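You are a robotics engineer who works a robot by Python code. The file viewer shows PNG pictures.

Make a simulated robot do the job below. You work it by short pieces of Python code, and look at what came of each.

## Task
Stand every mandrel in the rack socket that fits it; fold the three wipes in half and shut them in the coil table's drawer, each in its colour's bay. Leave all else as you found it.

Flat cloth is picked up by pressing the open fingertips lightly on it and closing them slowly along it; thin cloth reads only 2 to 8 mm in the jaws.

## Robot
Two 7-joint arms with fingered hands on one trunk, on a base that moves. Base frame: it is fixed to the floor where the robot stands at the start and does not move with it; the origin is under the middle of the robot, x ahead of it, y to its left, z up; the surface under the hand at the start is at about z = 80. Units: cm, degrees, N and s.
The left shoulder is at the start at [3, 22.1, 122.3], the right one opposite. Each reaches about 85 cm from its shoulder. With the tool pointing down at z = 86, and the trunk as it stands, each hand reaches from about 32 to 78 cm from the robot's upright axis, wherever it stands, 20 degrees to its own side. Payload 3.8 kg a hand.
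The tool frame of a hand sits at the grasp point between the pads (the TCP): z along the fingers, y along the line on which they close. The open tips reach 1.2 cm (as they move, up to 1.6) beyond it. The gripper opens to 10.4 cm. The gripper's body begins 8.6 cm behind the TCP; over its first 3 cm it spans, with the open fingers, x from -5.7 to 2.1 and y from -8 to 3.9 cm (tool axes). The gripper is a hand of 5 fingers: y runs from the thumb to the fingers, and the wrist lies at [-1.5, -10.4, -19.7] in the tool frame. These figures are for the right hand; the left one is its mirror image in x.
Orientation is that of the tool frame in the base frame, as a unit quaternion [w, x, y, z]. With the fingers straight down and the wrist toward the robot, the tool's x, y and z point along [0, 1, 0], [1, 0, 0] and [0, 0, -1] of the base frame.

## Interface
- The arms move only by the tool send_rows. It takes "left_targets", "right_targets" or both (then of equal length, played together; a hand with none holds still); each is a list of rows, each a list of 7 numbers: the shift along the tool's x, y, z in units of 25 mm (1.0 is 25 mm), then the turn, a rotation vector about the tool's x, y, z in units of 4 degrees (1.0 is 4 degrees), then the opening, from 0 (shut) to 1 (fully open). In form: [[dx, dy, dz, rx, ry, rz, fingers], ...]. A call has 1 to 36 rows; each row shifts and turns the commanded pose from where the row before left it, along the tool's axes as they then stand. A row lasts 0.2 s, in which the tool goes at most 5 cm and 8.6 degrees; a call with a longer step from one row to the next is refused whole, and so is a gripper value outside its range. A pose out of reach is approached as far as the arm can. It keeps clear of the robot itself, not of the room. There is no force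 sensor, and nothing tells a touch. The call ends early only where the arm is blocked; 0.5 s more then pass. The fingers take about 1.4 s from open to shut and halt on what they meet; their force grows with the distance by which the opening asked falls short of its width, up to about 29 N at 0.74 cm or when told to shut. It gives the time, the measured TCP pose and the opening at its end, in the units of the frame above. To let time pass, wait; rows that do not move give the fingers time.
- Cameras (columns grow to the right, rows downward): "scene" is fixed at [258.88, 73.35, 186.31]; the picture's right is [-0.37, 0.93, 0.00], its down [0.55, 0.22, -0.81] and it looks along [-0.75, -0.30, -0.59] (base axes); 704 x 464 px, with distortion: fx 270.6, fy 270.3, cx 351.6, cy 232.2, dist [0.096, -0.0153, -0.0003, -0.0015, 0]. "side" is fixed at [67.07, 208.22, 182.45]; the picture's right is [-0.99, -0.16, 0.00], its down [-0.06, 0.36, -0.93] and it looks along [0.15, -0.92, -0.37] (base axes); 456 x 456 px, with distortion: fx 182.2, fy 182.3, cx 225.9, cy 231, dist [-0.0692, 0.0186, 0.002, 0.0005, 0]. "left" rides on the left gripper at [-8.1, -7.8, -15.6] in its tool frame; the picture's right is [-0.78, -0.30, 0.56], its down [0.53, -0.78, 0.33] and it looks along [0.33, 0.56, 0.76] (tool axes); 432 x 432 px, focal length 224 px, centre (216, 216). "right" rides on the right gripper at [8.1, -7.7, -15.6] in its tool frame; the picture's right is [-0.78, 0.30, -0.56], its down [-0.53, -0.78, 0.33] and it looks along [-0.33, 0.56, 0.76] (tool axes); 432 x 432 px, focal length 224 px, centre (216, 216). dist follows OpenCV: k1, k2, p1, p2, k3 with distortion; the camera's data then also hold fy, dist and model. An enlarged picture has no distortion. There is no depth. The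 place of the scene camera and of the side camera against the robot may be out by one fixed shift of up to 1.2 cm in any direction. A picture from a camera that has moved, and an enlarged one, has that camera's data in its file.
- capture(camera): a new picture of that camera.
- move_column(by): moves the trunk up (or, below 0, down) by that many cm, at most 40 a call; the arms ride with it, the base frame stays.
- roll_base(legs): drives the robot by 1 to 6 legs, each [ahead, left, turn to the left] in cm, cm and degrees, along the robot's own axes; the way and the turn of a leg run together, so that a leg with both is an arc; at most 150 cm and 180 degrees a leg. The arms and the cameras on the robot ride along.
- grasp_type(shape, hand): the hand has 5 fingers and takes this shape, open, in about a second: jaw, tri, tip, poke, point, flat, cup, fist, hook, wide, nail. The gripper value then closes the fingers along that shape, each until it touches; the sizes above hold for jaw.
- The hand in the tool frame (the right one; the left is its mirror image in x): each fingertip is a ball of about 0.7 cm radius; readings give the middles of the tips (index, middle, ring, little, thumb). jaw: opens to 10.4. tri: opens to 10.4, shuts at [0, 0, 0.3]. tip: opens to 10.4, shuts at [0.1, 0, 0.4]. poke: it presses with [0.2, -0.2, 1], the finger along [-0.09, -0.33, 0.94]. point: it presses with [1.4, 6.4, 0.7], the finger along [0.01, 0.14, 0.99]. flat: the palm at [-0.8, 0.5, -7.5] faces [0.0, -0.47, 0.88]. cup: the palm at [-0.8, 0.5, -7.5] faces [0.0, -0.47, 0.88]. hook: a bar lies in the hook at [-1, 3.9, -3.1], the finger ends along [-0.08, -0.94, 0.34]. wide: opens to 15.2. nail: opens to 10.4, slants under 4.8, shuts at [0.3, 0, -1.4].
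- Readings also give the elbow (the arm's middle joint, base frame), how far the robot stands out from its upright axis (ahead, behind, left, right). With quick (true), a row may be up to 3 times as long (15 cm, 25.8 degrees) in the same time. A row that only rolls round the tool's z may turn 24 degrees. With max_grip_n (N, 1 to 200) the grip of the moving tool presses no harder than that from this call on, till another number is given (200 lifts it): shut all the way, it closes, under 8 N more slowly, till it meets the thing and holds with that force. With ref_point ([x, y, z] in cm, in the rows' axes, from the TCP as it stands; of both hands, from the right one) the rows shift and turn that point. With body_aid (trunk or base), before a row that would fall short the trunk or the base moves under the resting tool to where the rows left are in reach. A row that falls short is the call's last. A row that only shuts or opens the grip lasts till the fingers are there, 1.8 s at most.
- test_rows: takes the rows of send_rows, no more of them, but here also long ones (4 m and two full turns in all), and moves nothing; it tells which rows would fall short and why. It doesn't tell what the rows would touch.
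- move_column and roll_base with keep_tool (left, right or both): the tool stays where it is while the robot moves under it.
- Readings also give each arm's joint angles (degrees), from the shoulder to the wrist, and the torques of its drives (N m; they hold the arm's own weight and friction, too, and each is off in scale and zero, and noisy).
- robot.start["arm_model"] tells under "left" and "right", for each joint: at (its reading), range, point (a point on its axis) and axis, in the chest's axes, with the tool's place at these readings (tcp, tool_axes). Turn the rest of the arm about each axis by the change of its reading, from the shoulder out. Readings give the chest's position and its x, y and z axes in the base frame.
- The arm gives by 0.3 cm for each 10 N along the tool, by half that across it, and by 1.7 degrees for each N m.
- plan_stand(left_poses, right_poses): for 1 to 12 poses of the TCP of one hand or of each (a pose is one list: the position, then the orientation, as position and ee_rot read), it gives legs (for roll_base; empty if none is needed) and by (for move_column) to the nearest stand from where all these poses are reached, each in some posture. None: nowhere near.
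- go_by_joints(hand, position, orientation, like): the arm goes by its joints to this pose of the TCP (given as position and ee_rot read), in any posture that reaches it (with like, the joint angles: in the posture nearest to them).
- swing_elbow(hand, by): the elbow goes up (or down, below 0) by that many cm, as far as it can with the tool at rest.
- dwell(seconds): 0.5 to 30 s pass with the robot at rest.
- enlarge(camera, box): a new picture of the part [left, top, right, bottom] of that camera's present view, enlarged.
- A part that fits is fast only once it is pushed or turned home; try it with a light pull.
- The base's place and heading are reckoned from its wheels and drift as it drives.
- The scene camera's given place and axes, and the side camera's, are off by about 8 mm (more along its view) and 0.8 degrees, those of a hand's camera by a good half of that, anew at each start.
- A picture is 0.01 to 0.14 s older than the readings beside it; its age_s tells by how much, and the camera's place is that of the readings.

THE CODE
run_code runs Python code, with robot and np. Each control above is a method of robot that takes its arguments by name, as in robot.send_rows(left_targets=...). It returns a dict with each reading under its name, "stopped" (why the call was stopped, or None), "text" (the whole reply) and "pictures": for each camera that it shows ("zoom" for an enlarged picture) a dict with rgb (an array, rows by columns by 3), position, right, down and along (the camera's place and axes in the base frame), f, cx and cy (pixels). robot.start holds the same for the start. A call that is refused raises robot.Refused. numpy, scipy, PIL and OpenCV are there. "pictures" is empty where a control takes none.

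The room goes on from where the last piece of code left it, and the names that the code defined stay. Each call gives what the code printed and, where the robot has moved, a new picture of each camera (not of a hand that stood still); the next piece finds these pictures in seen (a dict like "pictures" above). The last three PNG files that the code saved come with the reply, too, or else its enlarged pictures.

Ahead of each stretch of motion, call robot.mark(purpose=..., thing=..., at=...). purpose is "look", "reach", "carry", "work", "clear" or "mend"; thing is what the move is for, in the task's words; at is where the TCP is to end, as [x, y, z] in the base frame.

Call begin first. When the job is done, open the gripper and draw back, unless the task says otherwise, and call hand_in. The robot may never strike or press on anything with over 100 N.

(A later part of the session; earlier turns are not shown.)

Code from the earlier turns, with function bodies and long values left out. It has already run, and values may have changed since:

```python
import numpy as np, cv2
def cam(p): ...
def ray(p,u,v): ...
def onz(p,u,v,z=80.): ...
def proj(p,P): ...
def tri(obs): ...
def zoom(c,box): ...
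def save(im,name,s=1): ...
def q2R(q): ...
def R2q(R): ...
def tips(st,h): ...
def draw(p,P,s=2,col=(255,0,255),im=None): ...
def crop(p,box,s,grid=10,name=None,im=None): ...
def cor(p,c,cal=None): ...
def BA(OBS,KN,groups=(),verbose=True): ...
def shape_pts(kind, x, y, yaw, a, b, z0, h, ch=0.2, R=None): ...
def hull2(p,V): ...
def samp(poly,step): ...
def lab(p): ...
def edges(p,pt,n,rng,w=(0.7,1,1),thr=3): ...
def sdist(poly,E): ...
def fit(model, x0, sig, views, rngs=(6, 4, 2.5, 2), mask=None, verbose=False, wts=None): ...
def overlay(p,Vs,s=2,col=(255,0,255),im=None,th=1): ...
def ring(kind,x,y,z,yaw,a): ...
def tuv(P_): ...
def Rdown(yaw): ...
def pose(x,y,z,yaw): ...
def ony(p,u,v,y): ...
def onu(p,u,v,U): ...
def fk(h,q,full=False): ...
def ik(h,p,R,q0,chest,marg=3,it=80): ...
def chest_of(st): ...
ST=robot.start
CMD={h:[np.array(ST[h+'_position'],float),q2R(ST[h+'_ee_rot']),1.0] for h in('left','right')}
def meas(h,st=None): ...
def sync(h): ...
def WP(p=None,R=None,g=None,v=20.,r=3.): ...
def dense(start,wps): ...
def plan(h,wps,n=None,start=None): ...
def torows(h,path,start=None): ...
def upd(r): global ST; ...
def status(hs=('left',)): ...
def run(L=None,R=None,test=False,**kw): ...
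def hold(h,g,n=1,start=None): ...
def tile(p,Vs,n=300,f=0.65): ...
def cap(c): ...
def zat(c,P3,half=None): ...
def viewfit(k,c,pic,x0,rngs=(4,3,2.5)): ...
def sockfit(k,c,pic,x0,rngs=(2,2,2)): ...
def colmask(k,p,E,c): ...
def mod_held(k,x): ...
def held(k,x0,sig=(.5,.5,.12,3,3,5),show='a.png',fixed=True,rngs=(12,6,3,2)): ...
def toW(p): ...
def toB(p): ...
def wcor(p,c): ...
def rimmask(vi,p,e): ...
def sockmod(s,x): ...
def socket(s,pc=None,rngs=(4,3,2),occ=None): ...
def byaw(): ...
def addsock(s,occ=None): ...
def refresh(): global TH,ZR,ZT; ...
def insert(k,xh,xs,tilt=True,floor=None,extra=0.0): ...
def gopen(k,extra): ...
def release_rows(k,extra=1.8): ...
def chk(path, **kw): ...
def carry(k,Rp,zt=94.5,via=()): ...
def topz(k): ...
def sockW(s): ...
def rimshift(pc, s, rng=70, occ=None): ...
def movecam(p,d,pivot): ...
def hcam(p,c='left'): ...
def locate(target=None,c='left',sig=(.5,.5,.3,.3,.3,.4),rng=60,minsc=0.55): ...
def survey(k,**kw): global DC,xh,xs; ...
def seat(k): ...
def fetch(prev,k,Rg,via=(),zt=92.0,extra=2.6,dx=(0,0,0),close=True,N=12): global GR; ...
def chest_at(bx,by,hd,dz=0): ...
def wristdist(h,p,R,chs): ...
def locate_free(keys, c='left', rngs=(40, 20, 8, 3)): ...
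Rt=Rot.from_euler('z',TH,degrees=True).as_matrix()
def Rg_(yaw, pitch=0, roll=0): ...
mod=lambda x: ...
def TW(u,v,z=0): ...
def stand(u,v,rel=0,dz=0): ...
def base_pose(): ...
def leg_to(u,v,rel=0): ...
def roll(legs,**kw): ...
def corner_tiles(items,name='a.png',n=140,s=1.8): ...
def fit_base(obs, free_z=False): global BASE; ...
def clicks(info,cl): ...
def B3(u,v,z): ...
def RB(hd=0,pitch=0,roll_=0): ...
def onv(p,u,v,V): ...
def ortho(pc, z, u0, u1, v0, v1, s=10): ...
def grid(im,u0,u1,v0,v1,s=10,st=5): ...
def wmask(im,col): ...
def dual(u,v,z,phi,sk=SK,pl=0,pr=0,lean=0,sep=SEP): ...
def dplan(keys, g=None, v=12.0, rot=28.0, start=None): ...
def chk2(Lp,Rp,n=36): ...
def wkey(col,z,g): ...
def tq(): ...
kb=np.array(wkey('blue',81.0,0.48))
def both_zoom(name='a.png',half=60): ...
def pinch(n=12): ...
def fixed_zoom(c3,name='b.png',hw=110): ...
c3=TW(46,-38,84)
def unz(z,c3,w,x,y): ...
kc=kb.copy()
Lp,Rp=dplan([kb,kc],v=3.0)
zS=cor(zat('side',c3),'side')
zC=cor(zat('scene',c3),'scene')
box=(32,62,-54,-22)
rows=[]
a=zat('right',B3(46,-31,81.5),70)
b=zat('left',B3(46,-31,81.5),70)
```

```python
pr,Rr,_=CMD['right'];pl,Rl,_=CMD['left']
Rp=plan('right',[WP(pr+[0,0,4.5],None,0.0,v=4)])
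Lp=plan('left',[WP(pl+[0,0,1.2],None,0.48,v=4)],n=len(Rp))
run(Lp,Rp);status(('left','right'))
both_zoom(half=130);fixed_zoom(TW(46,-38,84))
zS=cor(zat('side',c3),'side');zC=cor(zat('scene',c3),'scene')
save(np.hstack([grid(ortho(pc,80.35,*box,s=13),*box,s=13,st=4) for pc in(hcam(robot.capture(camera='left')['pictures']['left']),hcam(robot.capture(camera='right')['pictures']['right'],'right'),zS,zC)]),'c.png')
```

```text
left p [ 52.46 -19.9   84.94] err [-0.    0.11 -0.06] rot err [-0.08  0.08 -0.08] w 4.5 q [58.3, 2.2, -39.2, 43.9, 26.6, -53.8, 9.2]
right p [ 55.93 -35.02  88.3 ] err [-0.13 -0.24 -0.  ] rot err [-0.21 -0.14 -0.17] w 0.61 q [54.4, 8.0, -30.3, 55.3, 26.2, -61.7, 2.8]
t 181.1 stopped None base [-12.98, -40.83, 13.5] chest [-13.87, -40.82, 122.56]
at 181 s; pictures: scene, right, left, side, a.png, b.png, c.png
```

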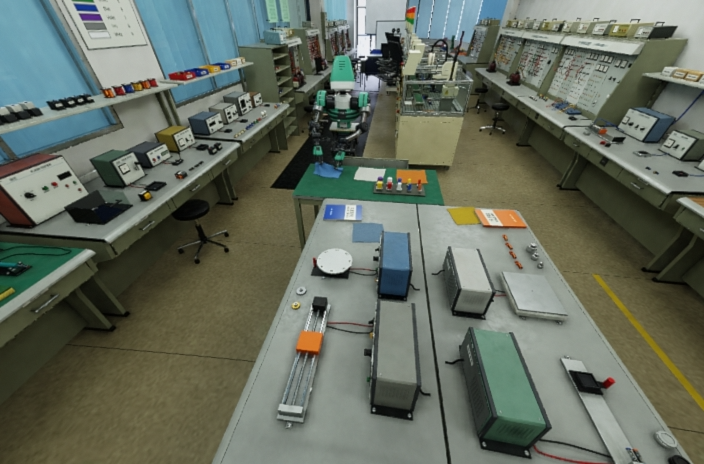

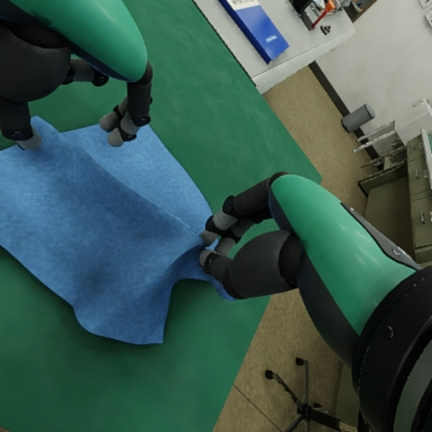

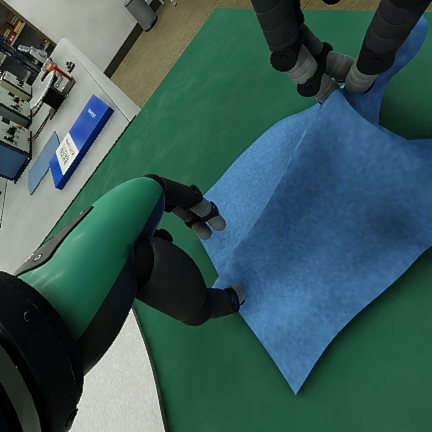

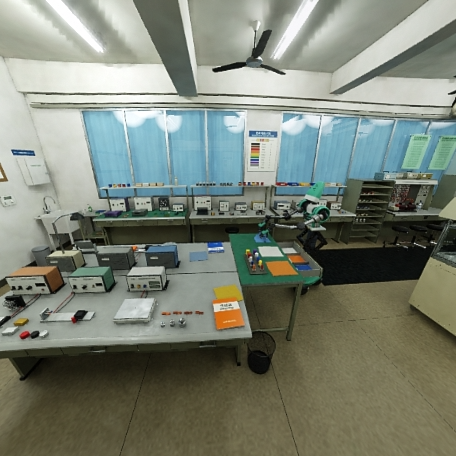

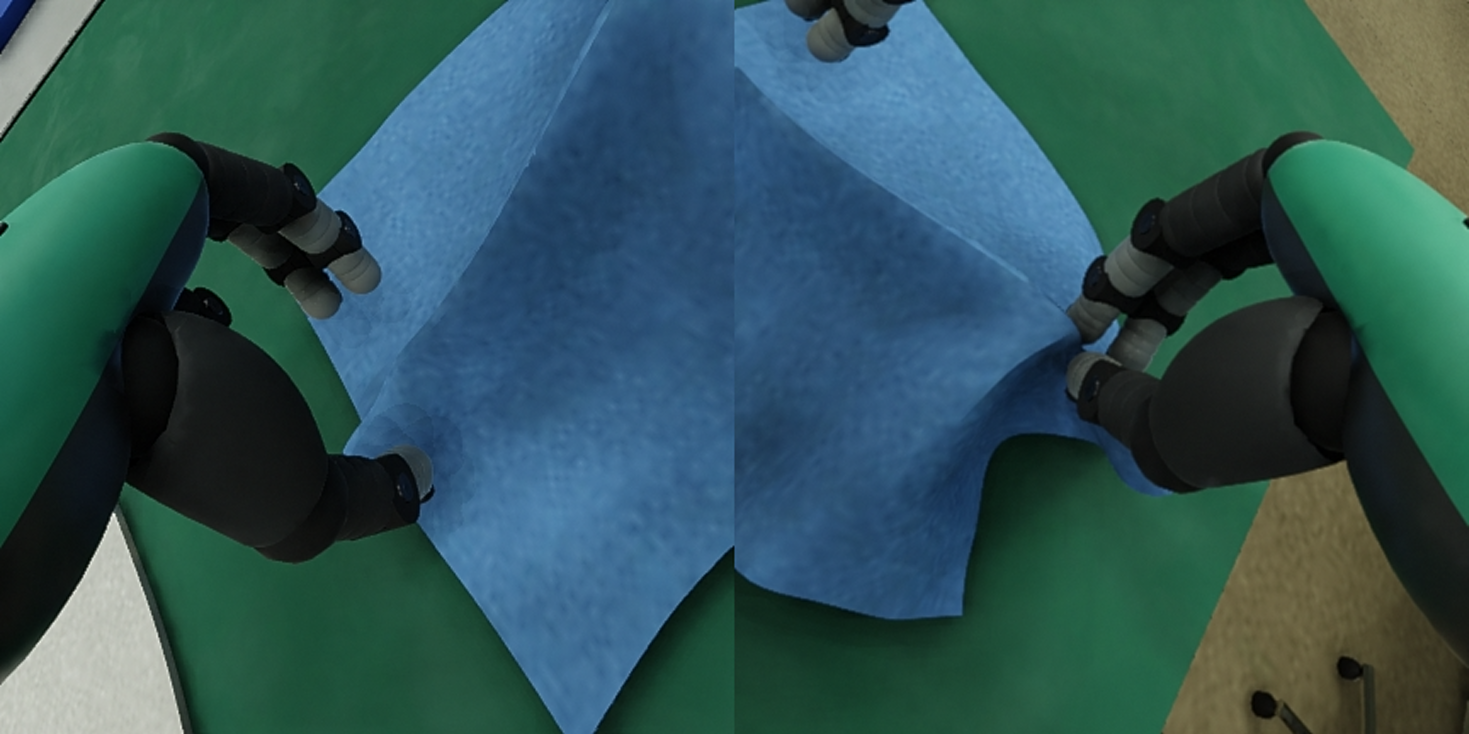

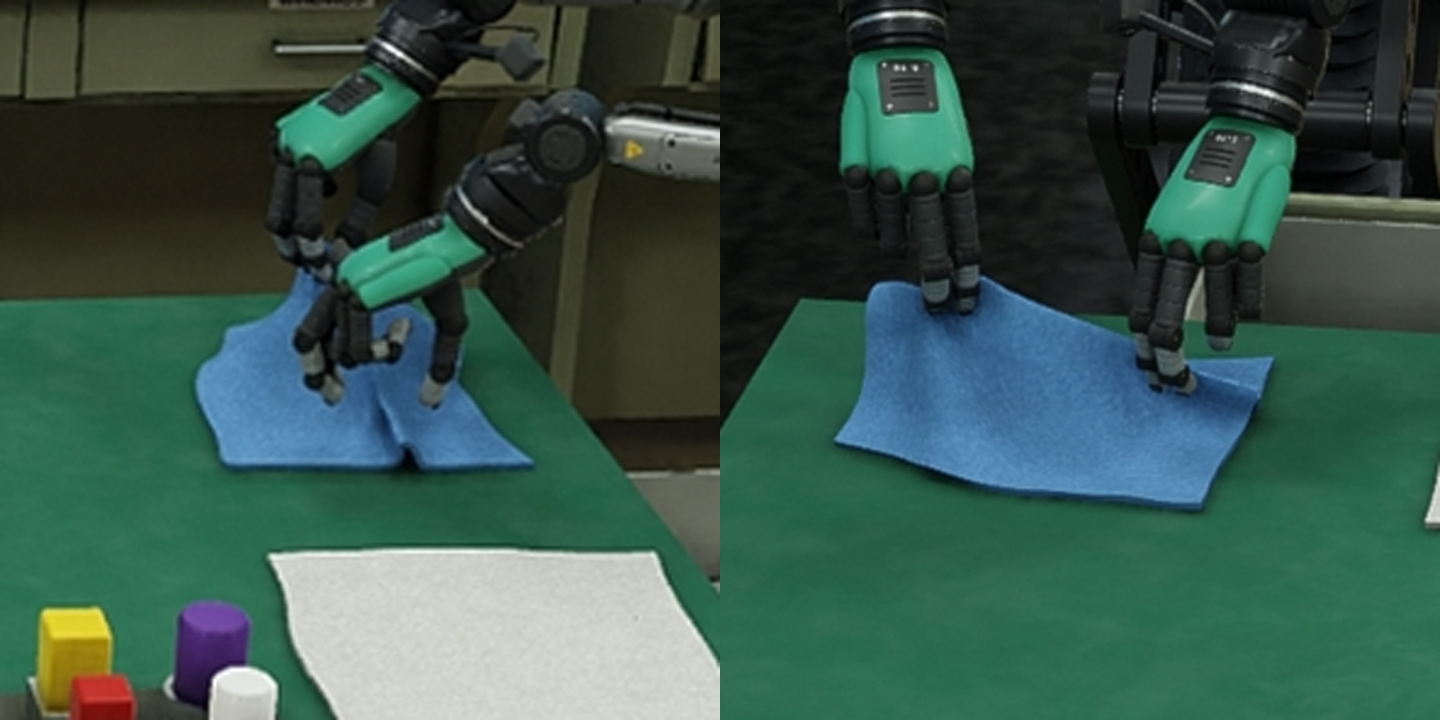

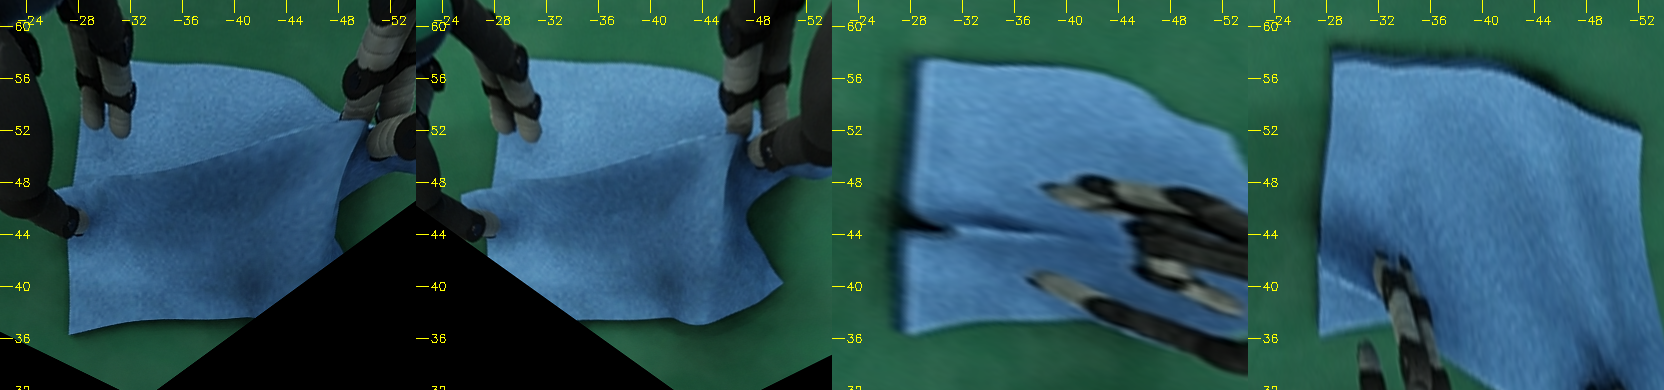

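```python
pl=B3(46.35,-31.8,81.25);Rl=RB(-12,-3.5)
t0=tq()
path=plan('left',[WP(pl+[0,0,3],Rl,0.43,v=4,r=0.5),WP(pl,Rl,0.43,v=3)])
assert chk(path)
run(path);status();print(tq()[0]-t0[0],ST['left_fingertips'])
a=zat('right',pl,70)['rgb'];b=zat('left',pl,70)['rgb']
gs=list(np.linspace(0.43,0,11)[1:])+[0.0]
run([(pl,Rl,float(g)) for g in gs],max_grip_n=14);status(('left','right'));print(ST['left_fingertips'])
save(np.vstack([np.hstack([a,b]),np.hstack([zat('right',pl,70)['rgb'],zat('left',pl,70)['rgb']])]),'a.png',1.4)
fixed_zoom(TW(46,-38,84))
```

```text
left p [ 52.99 -20.88  81.65] err [0.19 0.13 0.4 ] rot err [-0.29 -0.1  -0.12] w 4.44 q [66.6, -6.1, -46.4, 20.3, 32.3, -45.1, 11.6]
t 183.4 stopped None base [-12.98, -40.83, 13.5] chest [-13.71, -40.67, 122.52]
[-2.25  0.59 -1.87 -1.33 -0.14 -0.33  0.06] [[-0.81, 2.91, 0.43], [0.88, 2.86, 0.27], [2.46, -0.68, -5.61], [3.69, -0.85, -6.21], [0.01, -3.0, 0.39]]
left p [ 52.89 -20.96  81.54] err [0.09 0.05 0.29] rot err [-0.29  0.06 -0.04] w 0.82 q [66.6, -6.1, -46.4, 20.3, 32.3, -45.1, 11.7]
right p [ 55.95 -34.97  88.32] err [-0.11 -0.19  0.02] rot err [-0.21 -0.14 -0.17] w 0.6 q [54.5, 7.9, -30.3, 55.1, 26.2, -61.7, 2.8]
t 186.4 stopped None base [-12.98, -40.83, 13.5] chest [-13.68, -40.63, 122.53]
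[[-0.84, 1.12, 0.43], [0.82, 0.99, 0.34], [2.53, -0.45, -6.43], [3.65, -0.57, -7.04], [-0.09, -0.71, 0.04]]
at 186 s; pictures: scene, left, side, a.png, b.png
```

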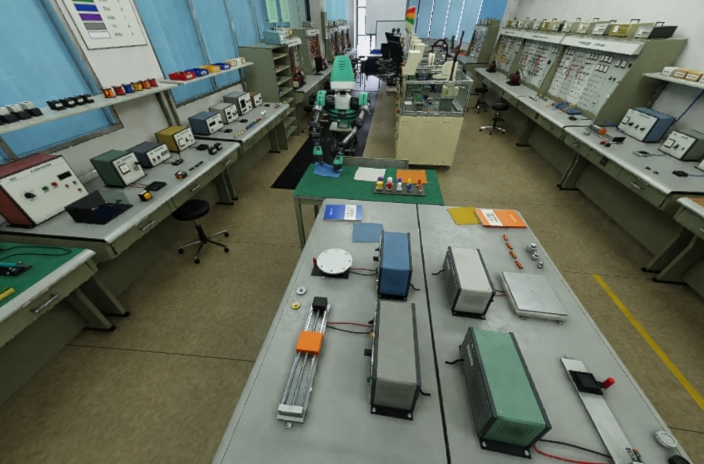

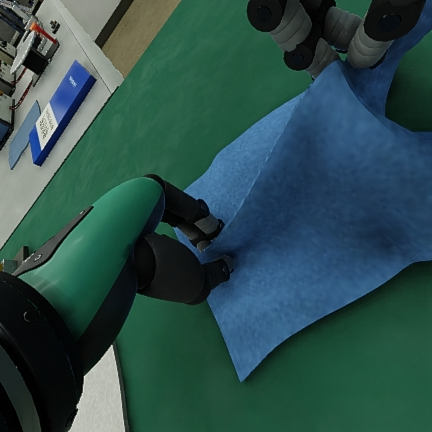

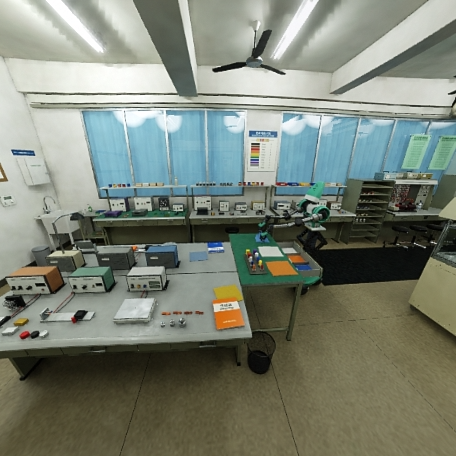

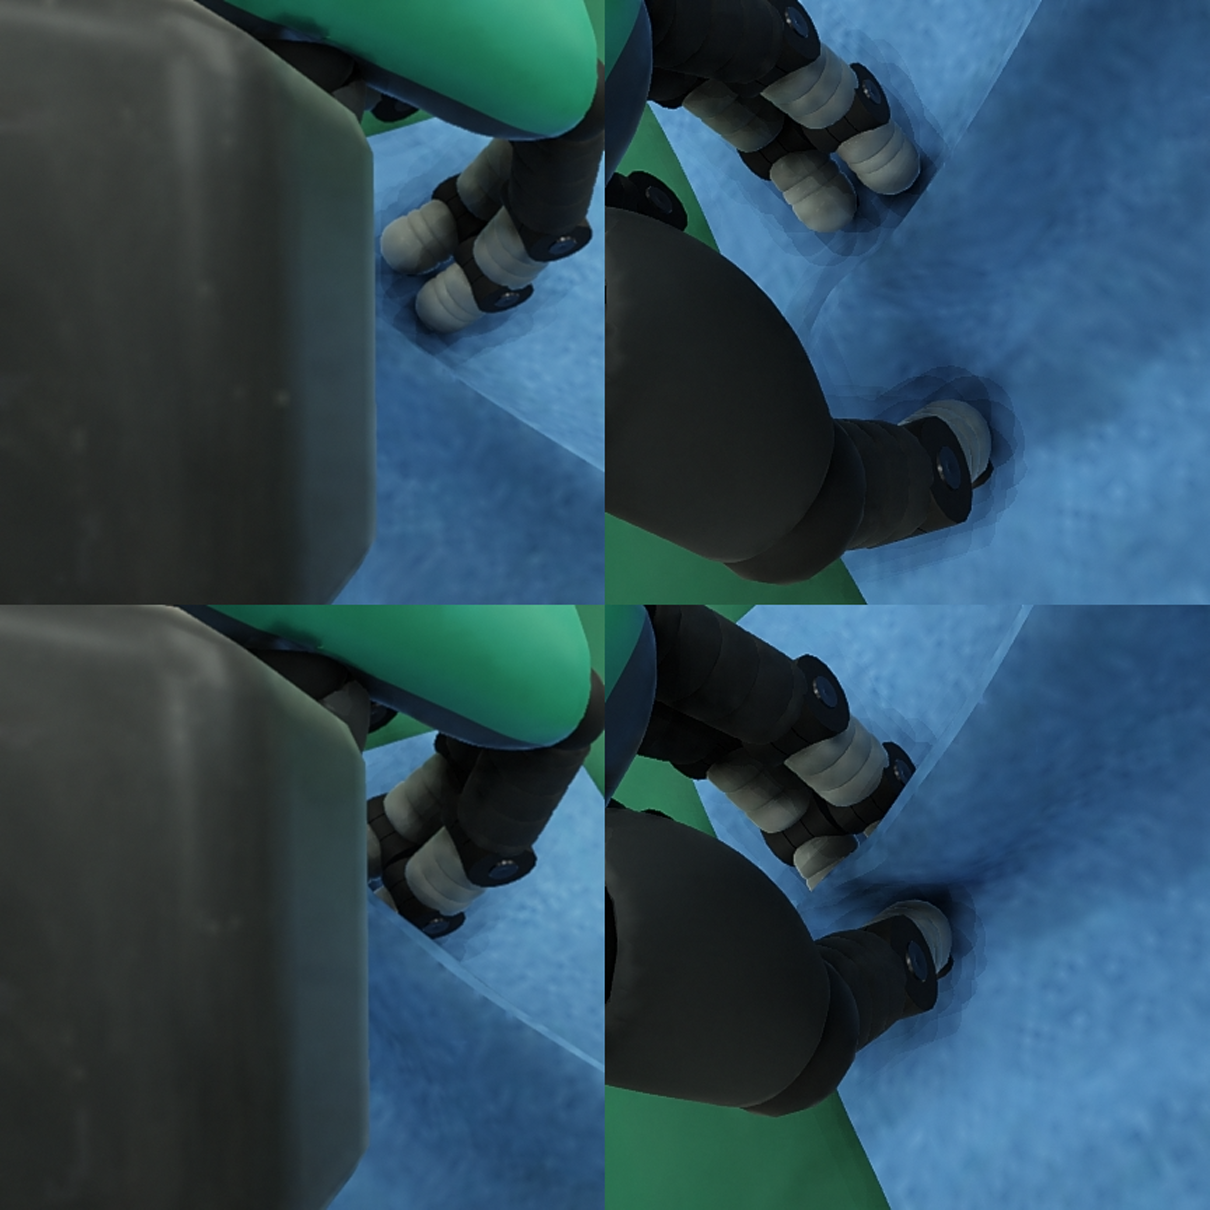

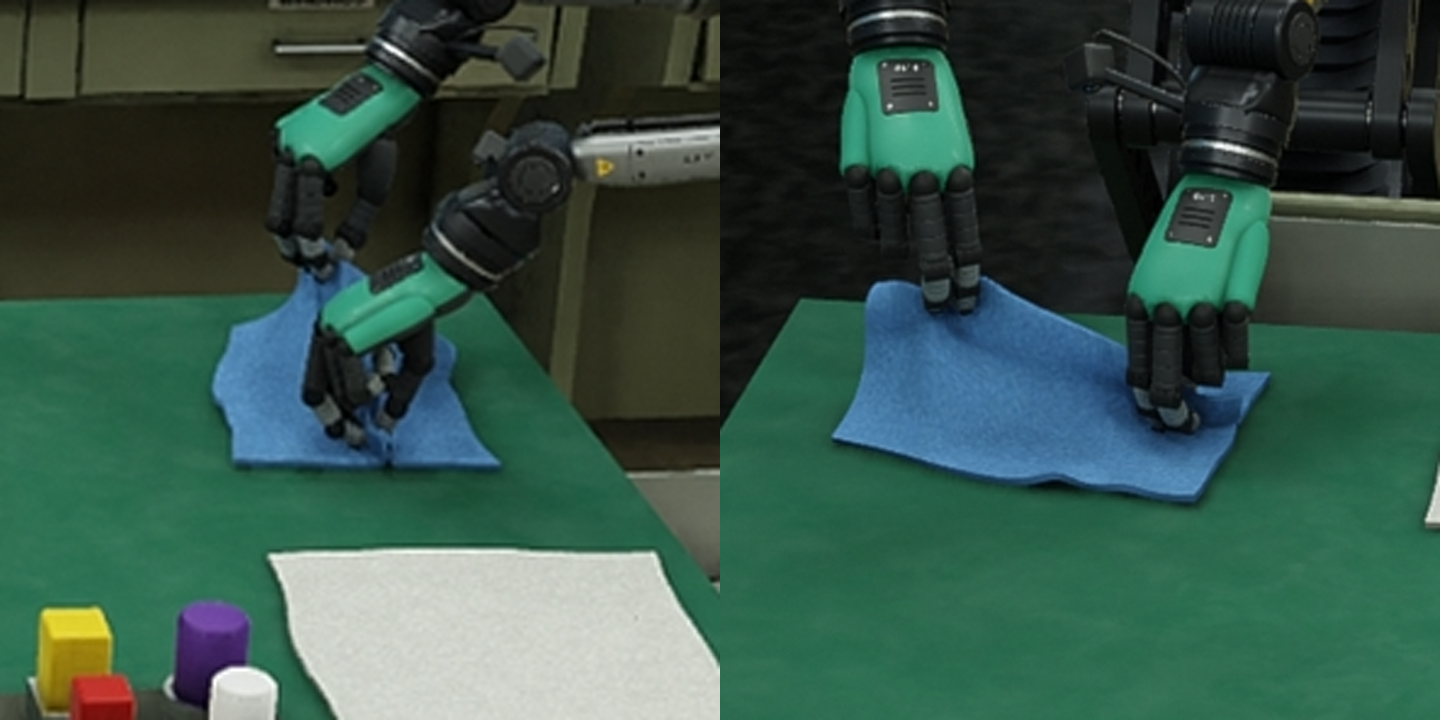

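```python
robot.mark(purpose='work',thing='blue wipe',at=[float(a) for a in B3(45,-38.2,94)])
Lp=plan('left',[WP(B3(46.2,-30.7,89.5),RB(-17),0.0,v=6,r=1.5),WP(B3(45.5,-30.55,93.5),RB(-17),0.0,v=6)])
Rp=plan('right',[WP(B3(45.5,-45.85,94.5),RB(17),0.0,v=6)],n=len(Lp))
run(Lp,Rp);status(('left','right'))
fixed_zoom(TW(46,-38,88))
```

```text
left p [ 51.71 -19.86  93.6 ] err [0.02 0.12 0.1 ] rot err [-0.07  0.25 -0.08] w 0.74 q [66.9, 12.4, -54.1, 57.8, 40.8, -62.8, 18.7]
right p [ 55.04 -35.13  94.46] err [-0.12 -0.25 -0.04] rot err [-0.11 -0.2  -0.11] w 0.51 q [55.9, 9.8, -29.3, 64.5, 26.2, -71.3, 5.8]
t 189.1 stopped None base [-12.98, -40.83, 13.5] chest [-13.66, -40.63, 122.56]
at 190 s; pictures: scene, right, left, side, b.png
```

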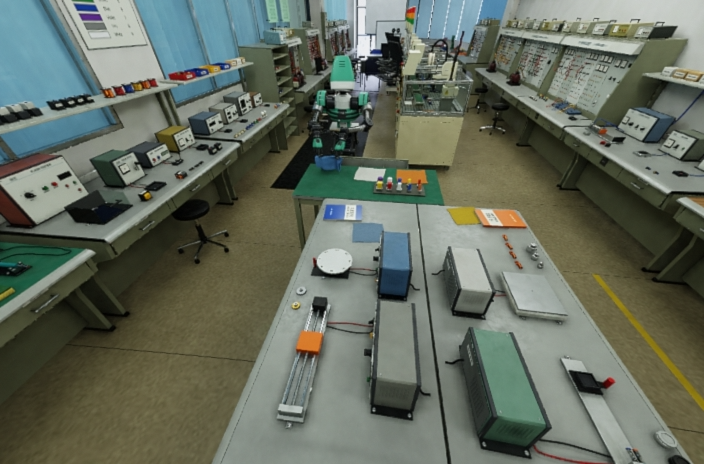

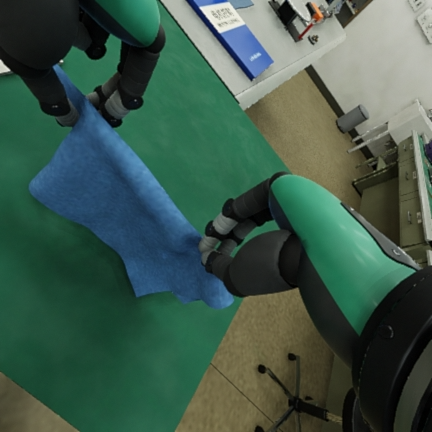

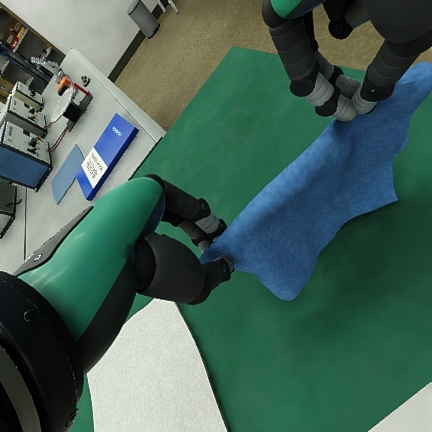

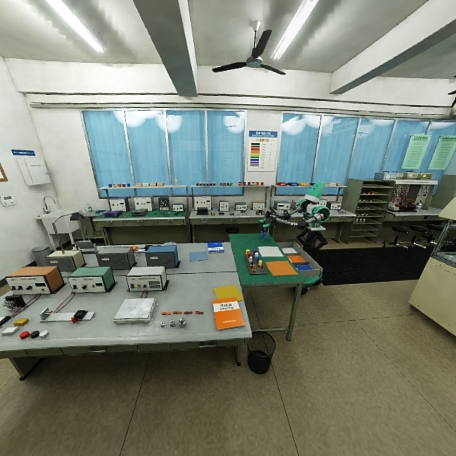

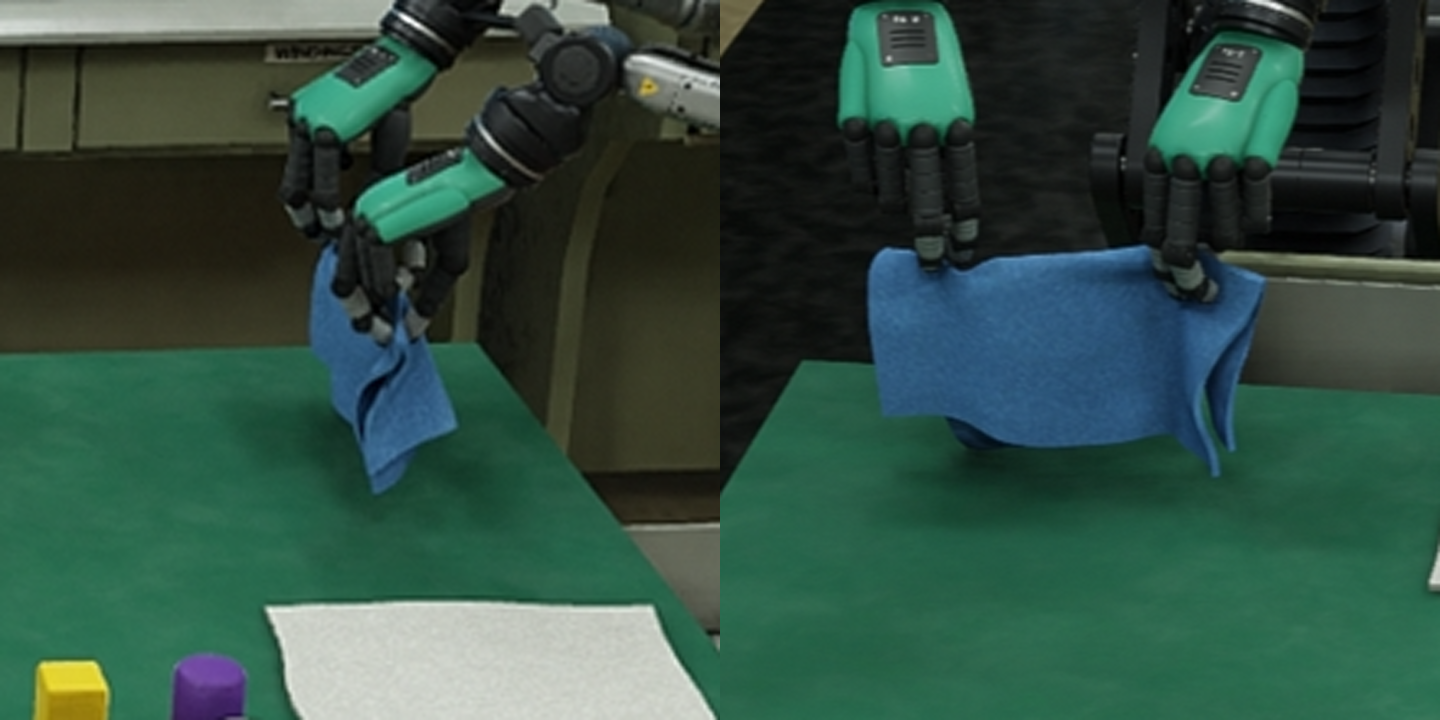

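```python
c3=TW(46,-38,88)
zS=cor(zat('side',c3),'side');zC=cor(zat('scene',c3),'scene')
def tf(a,b,w=110):
    X,r_=tri([(zS,*unz(zS,c3,w,*a)),(zC,*unz(zC,c3,int(w*1.35),b[0]-720,b[1]))]);return tuv(X),np.round(r_,2)
print('far left',tf((375,492),(1216,475)),'near left',tf((457,428),(1234,451)))
print('far right',tf((333,405),(883,414)),'crest left',tf((408,345),(1264,282)),'crest right',tf((325,250),(880,250)))
Lc=hcam(robot.capture(camera='left')['pictures']['left']);Rc=hcam(robot.capture(camera='right')['pictures']['right'],'right')
for n,a,b in [('corner',(397,201),(137,297)),('bulge',(288,299),(31,188))]:
    X,r_=tri([(Lc,*a),(Rc,*b)]);print(n,tuv(X),r_,proj(zC,X),proj(zS,X))
save(np.hstack([zoom('left',[180,60,431,311])['rgb'],zoom('right',[10,70,261,321])['rgb']]),'a.png',1.7)
```

```text
far left (array([ 46.61, -29.69,  81.36]), array([0.15, 0.15])) near left (array([ 41.9 , -29.87,  83.43]), array([2.61, 2.61]))
far right (array([ 43.26, -50.88,  80.64]), array([1.72, 1.72])) crest left (array([ 46.24, -26.5 ,  93.64]), array([0.06, 0.06])) crest right (array([ 45.32, -49.8 ,  92.79]), array([1.1, 1.1]))
corner [ 42.47 -46.67  78.46] [np.float64(0.06295392090275978), np.float64(0.06295392090271949)] [[305.91 277.13]] [[231.15 256.05]]
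bulge [ 41.57 -30.72  85.06] [np.float64(0.011121243481999898), np.float64(0.011121243481994685)] [[408.42 239.69]] [[256.53 257.43]]
at 191 s; pictures: a.png
```

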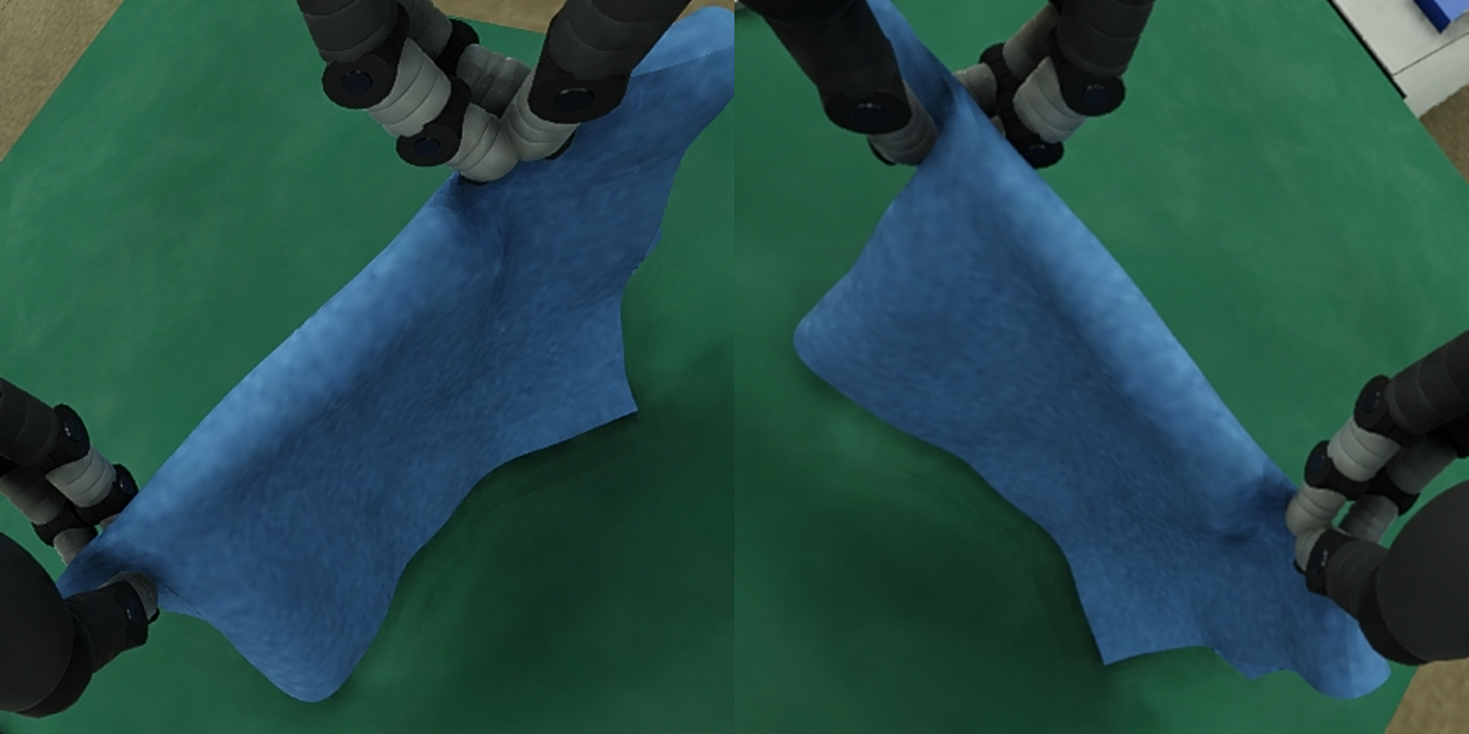

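```python
def marks(z,c3,w,pts_,n=900):
    u,v=proj(z,c3)[0];im=cv2.resize(cv2.getRectSubPix(z['rgb'],(2*w,2*w),(float(u),float(v))),(n,n),interpolation=cv2.INTER_CUBIC)
    im=np.clip(255*(im/255.)**0.7,0,255).astype(np.uint8)
    for p_ in pts_:
        a,b=proj(z,p_)[0];cv2.circle(im,(int((a-u-.5)*n/2/w+n/2),int((b-v-.5)*n/2/w+n/2)),2,(255,255,0),-1)
    return im
g=[TW(46,v,z) for v in(-50,-45,-40,-35,-30) for z in(80,82,84,86,88,90,92,94)]
c4=TW(45,-38,87)
save(marks(zS,c4,55,[TW(u,-48,z) for u in(42,46) for z in(80,84,88,92)]),'a.png');save(marks(zC,c4,100,g),'b.png')
print(onz(Lc,397,201,80.3)@Rt,onz(Rc,137,297,80.3)@Rt,onz(Lc,397,201,82)@Rt,onz(Rc,137,297,82)@Rt)
```

```text
[ 42.03 -46.02  80.3 ] [ 42.13 -46.33  80.3 ] [ 41.68 -45.42  82.  ] [ 41.76 -46.01  82.  ]
at 191 s; pictures: a.png, b.png
```

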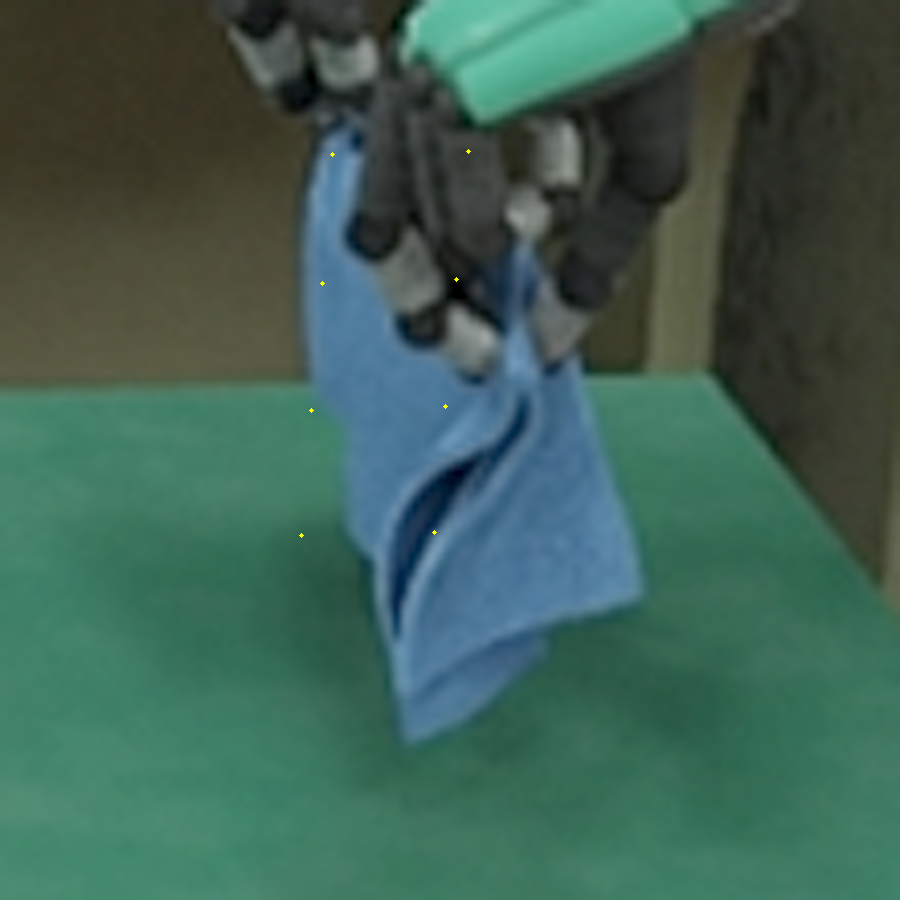

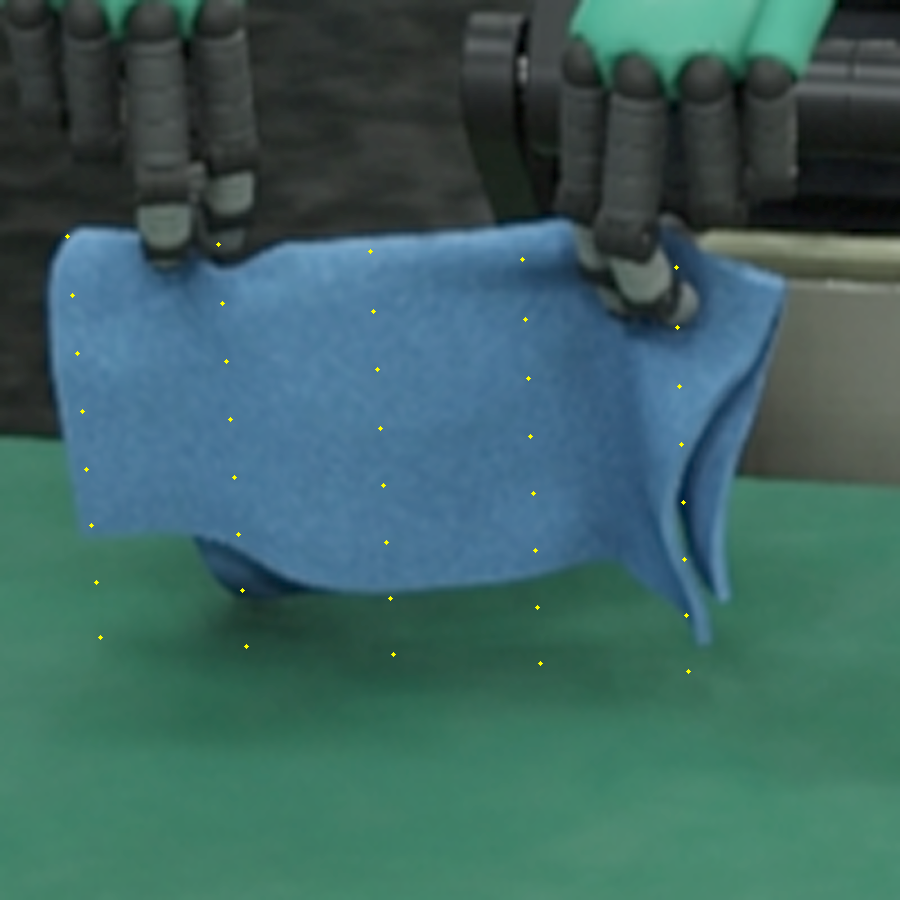

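```python
def caps(h,p,R):
    s=1 if h=='left' else -1
    C=[((-8.4,-8.3,-16.3),(-8.4,-8.3,-16.3),1.75),((-2,-7.2,-15),(-8,-8.2,-16.2),0.6),((-2,-8,-16.5),(-8,-9,-18),0.5),((1.5,-5,-13.3),(1.5,-10.4,-19.7),3.5),((0,1.5,-7),(0.5,-4,-11.5),2.3),((0,-4.5,-8),(0,-1.5,-1),1.6)]
    return [(p+R@(np.array(a)*[s,1,1]),p+R@(np.array(b)*[s,1,1]),r) for a,b,r in C]
def gap(l,r):
    t=np.linspace(0,1,9)[:,None];best=99
    for a,b,ra in caps('left',l[0],l[1]):
        A_=a+(b-a)*t
        for c,d,rc in caps('right',r[0],r[1]):
            B_=c+(d-c)*t;best=min(best,np.linalg.norm(A_[:,None]-B_[None],axis=2).min()-ra-rc)
    return best
print('now',gap(CMD['left'],CMD['right']),'first pinch',gap(*dual(*kb[:9])))
def shift(path,d): return [(p+d*f,R,g) for (p,R,g),f in zip(path,np.linspace(1,0,len(path)))]
kA=[45.5,-38.2,94.0,0,17,0,0,0,15.3,0]
vb=tuv(toW(base_pose()[0]))[1]
VB=13.0  # stand for the blue bay
kB=[42,-38.2,96.5,8,17,-8,18,0,14.8,0]
kC=[27,vb+10,95,55,8,-8,18,3,14.8,0]
kD=[15.7,vb+(31-VB),93,90,0,-8,18,7,14.8,0]
Lp,Rp=dplan([kA,kB,kC,kD],v=10,rot=24)
Lp=shift(Lp,np.array([0,0,-0.5]));Rp=shift(Rp,np.array([0,0,0.5]))
print(len(Lp),np.round([gap(a,b) for a,b in zip(Lp,Rp)],1))
L3_,R3_=dplan([kD,[15.7,vb+(28-VB),78,90,0,-8,18,7,14.8,0],[15.7,vb+(15-VB),68.5,90,0,-8,18,7,14.8,0]])
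print(chk2(Lp+L3_,Rp+R3_))
```

```text
now 0.7079984265557924 first pinch 0.4874503982184364
28 [0.7 0.9 1.6 2.5 3.6 4.5 4.9 4.8 4.7 4.6 4.5 4.4 4.3 4.3 4.3 4.3 4.3 4.3 4.4 4.1 3.7 3.4 3.1 2.8 2.5 2.2 2.  1.9]
True
at 191 s; pictures: scene, side
```

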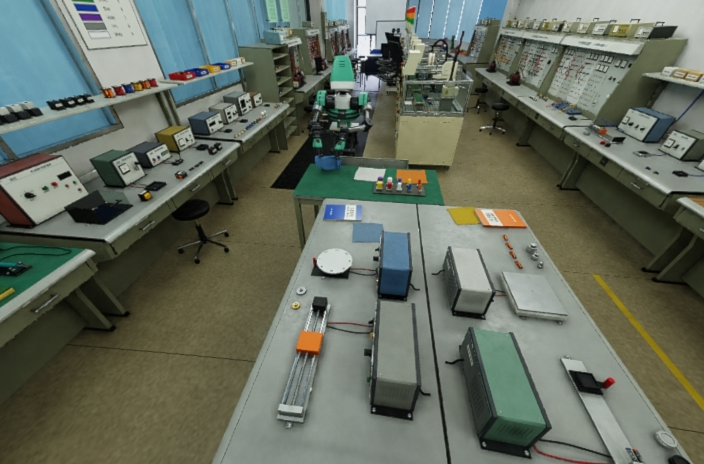

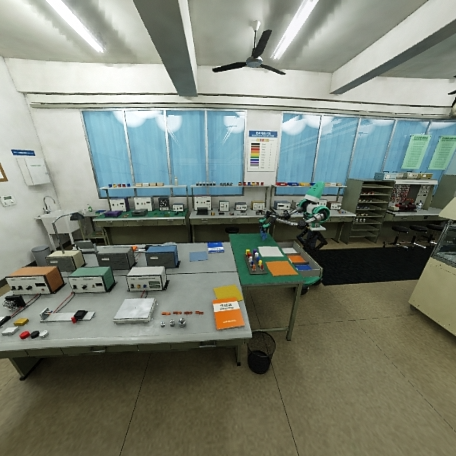

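```python
kD=[17.3,vb+(31-VB),95,90,0,-8,18,6,14.8,0]
Lp,Rp=dplan([kA,kB,kC,kD],v=10,rot=24)
Lp=shift(Lp,np.array([0,0,-0.5]));Rp=shift(Rp,np.array([0,0,0.5]))
assert chk2(Lp,Rp)
robot.mark(purpose='carry',thing='blue wipe',at=[float(a) for a in B3(15.7,16,69)])
run(Lp,Rp);status(('left','right'))
fixed_zoom(TW(17,kD[1],90))
if min(ST['left_gripper_width'],ST['right_gripper_width'])>0.25 and not ST['stopped']:
    lg=leg_to(-24,VB);roll([[lg[0],12,0],[0,lg[1]-12,lg[2]]]);status(('left','right'))
    fixed_zoom(TW(15,31,88),'c.png',130)
```

```text
left p [ 14.51 -15.89  95.03] err [0.3  0.13 0.03] rot err [-0.11 -0.02 -0.23] w 0.5 q [87.7, 47.9, -95.3, 128.3, 80.7, -114.2, 168.2]
right p [ 28.64 -12.63  94.89] err [ 0.01  0.03 -0.11] rot err [-0.14  0.17 -0.02] w 0.17 q [49.8, 6.4, -52.1, 83.0, 69.1, -59.5, -41.4]
t 196.7 stopped None base [-12.98, -40.83, 13.5] chest [-13.66, -40.62, 122.55]
at 197 s; pictures: scene, right, left, side, b.png
```

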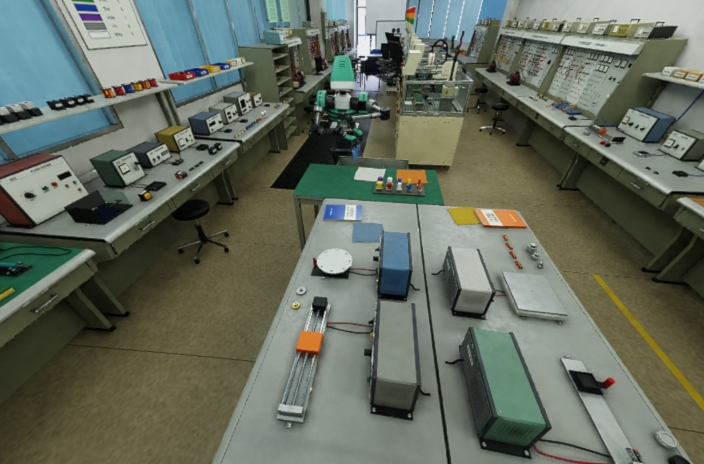

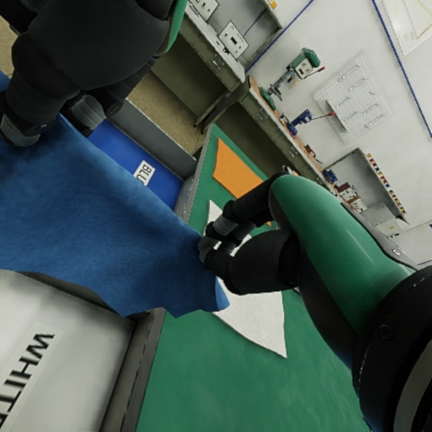

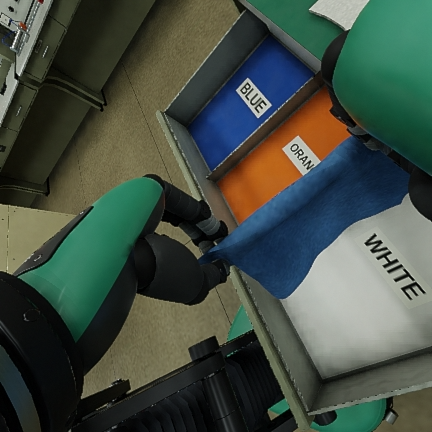

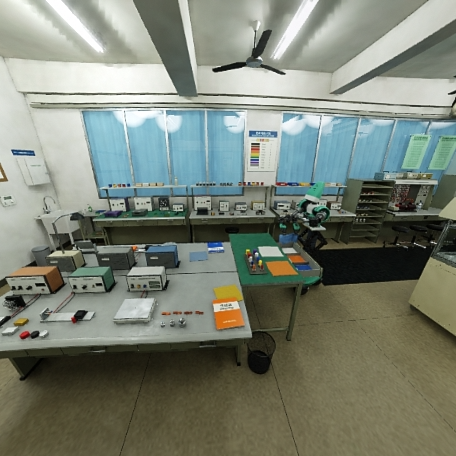

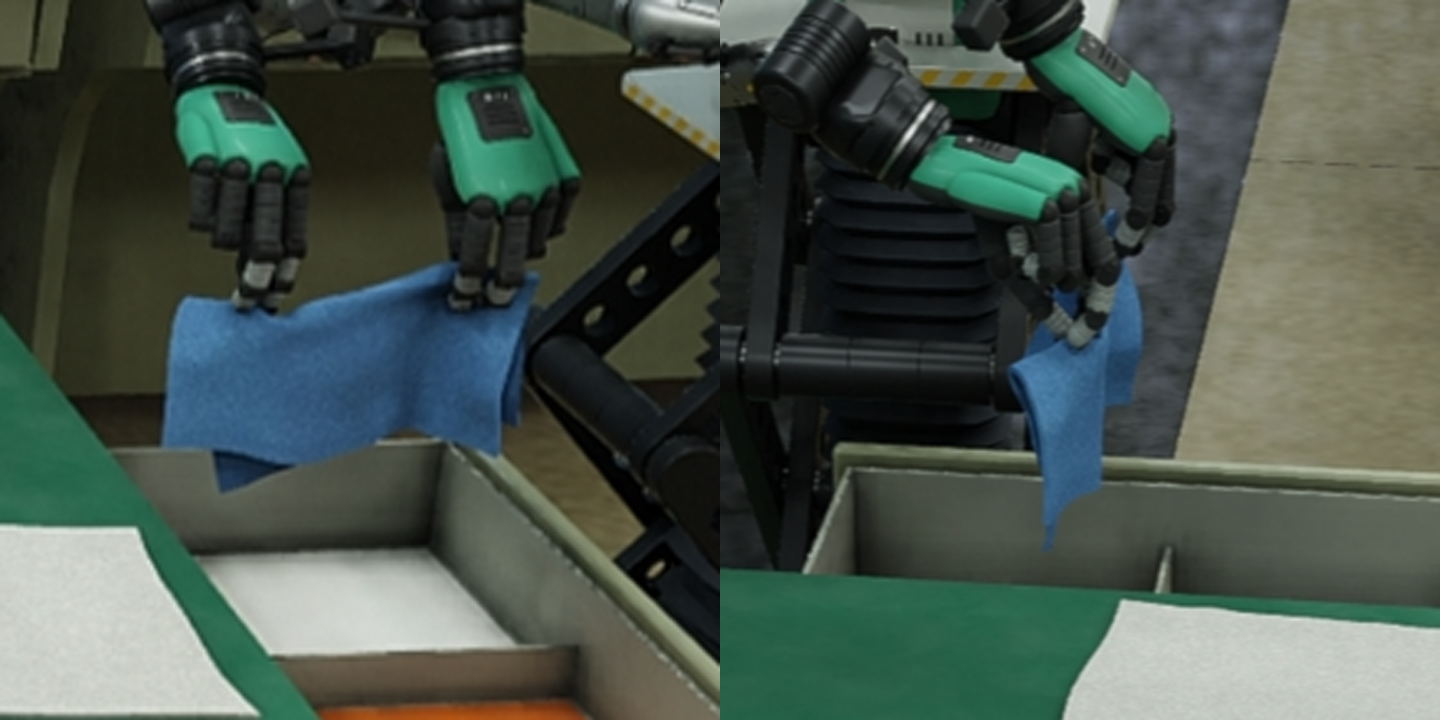

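```python
lg=leg_to(-24,VB);print(lg)
roll([[lg[0],12,0],[0,lg[1]-12,lg[2]]]);status(('left','right'))
fixed_zoom(TW(15,31,86),'c.png',130)
```

```text
[-1.6185941844250449, 49.198845441683375, -0.3956588451078691]
base [-23.61  14.14   0.  ] -0.20434115489213056 None
left p [ 1.64 32.28 95.19] err [-0.06 -0.13  0.19] rot err [-0.12 -0.07 -0.21] w 0.5 q [87.7, 47.9, -95.3, 128.4, 80.7, -114.2, 168.1]
right p [15.91 35.41 95.06] err [-0.24 -0.2   0.06] rot err [ 0.01  0.18 -0.11] w 0.17 q [49.8, 6.5, -52.1, 83.1, 69.1, -59.5, -41.3]
t 201.4 stopped None base [-25.75, 7.88, 12.9] chest [-26.68, 7.6, 122.61]
at 202 s; pictures: scene, right, left, side, c.png
```

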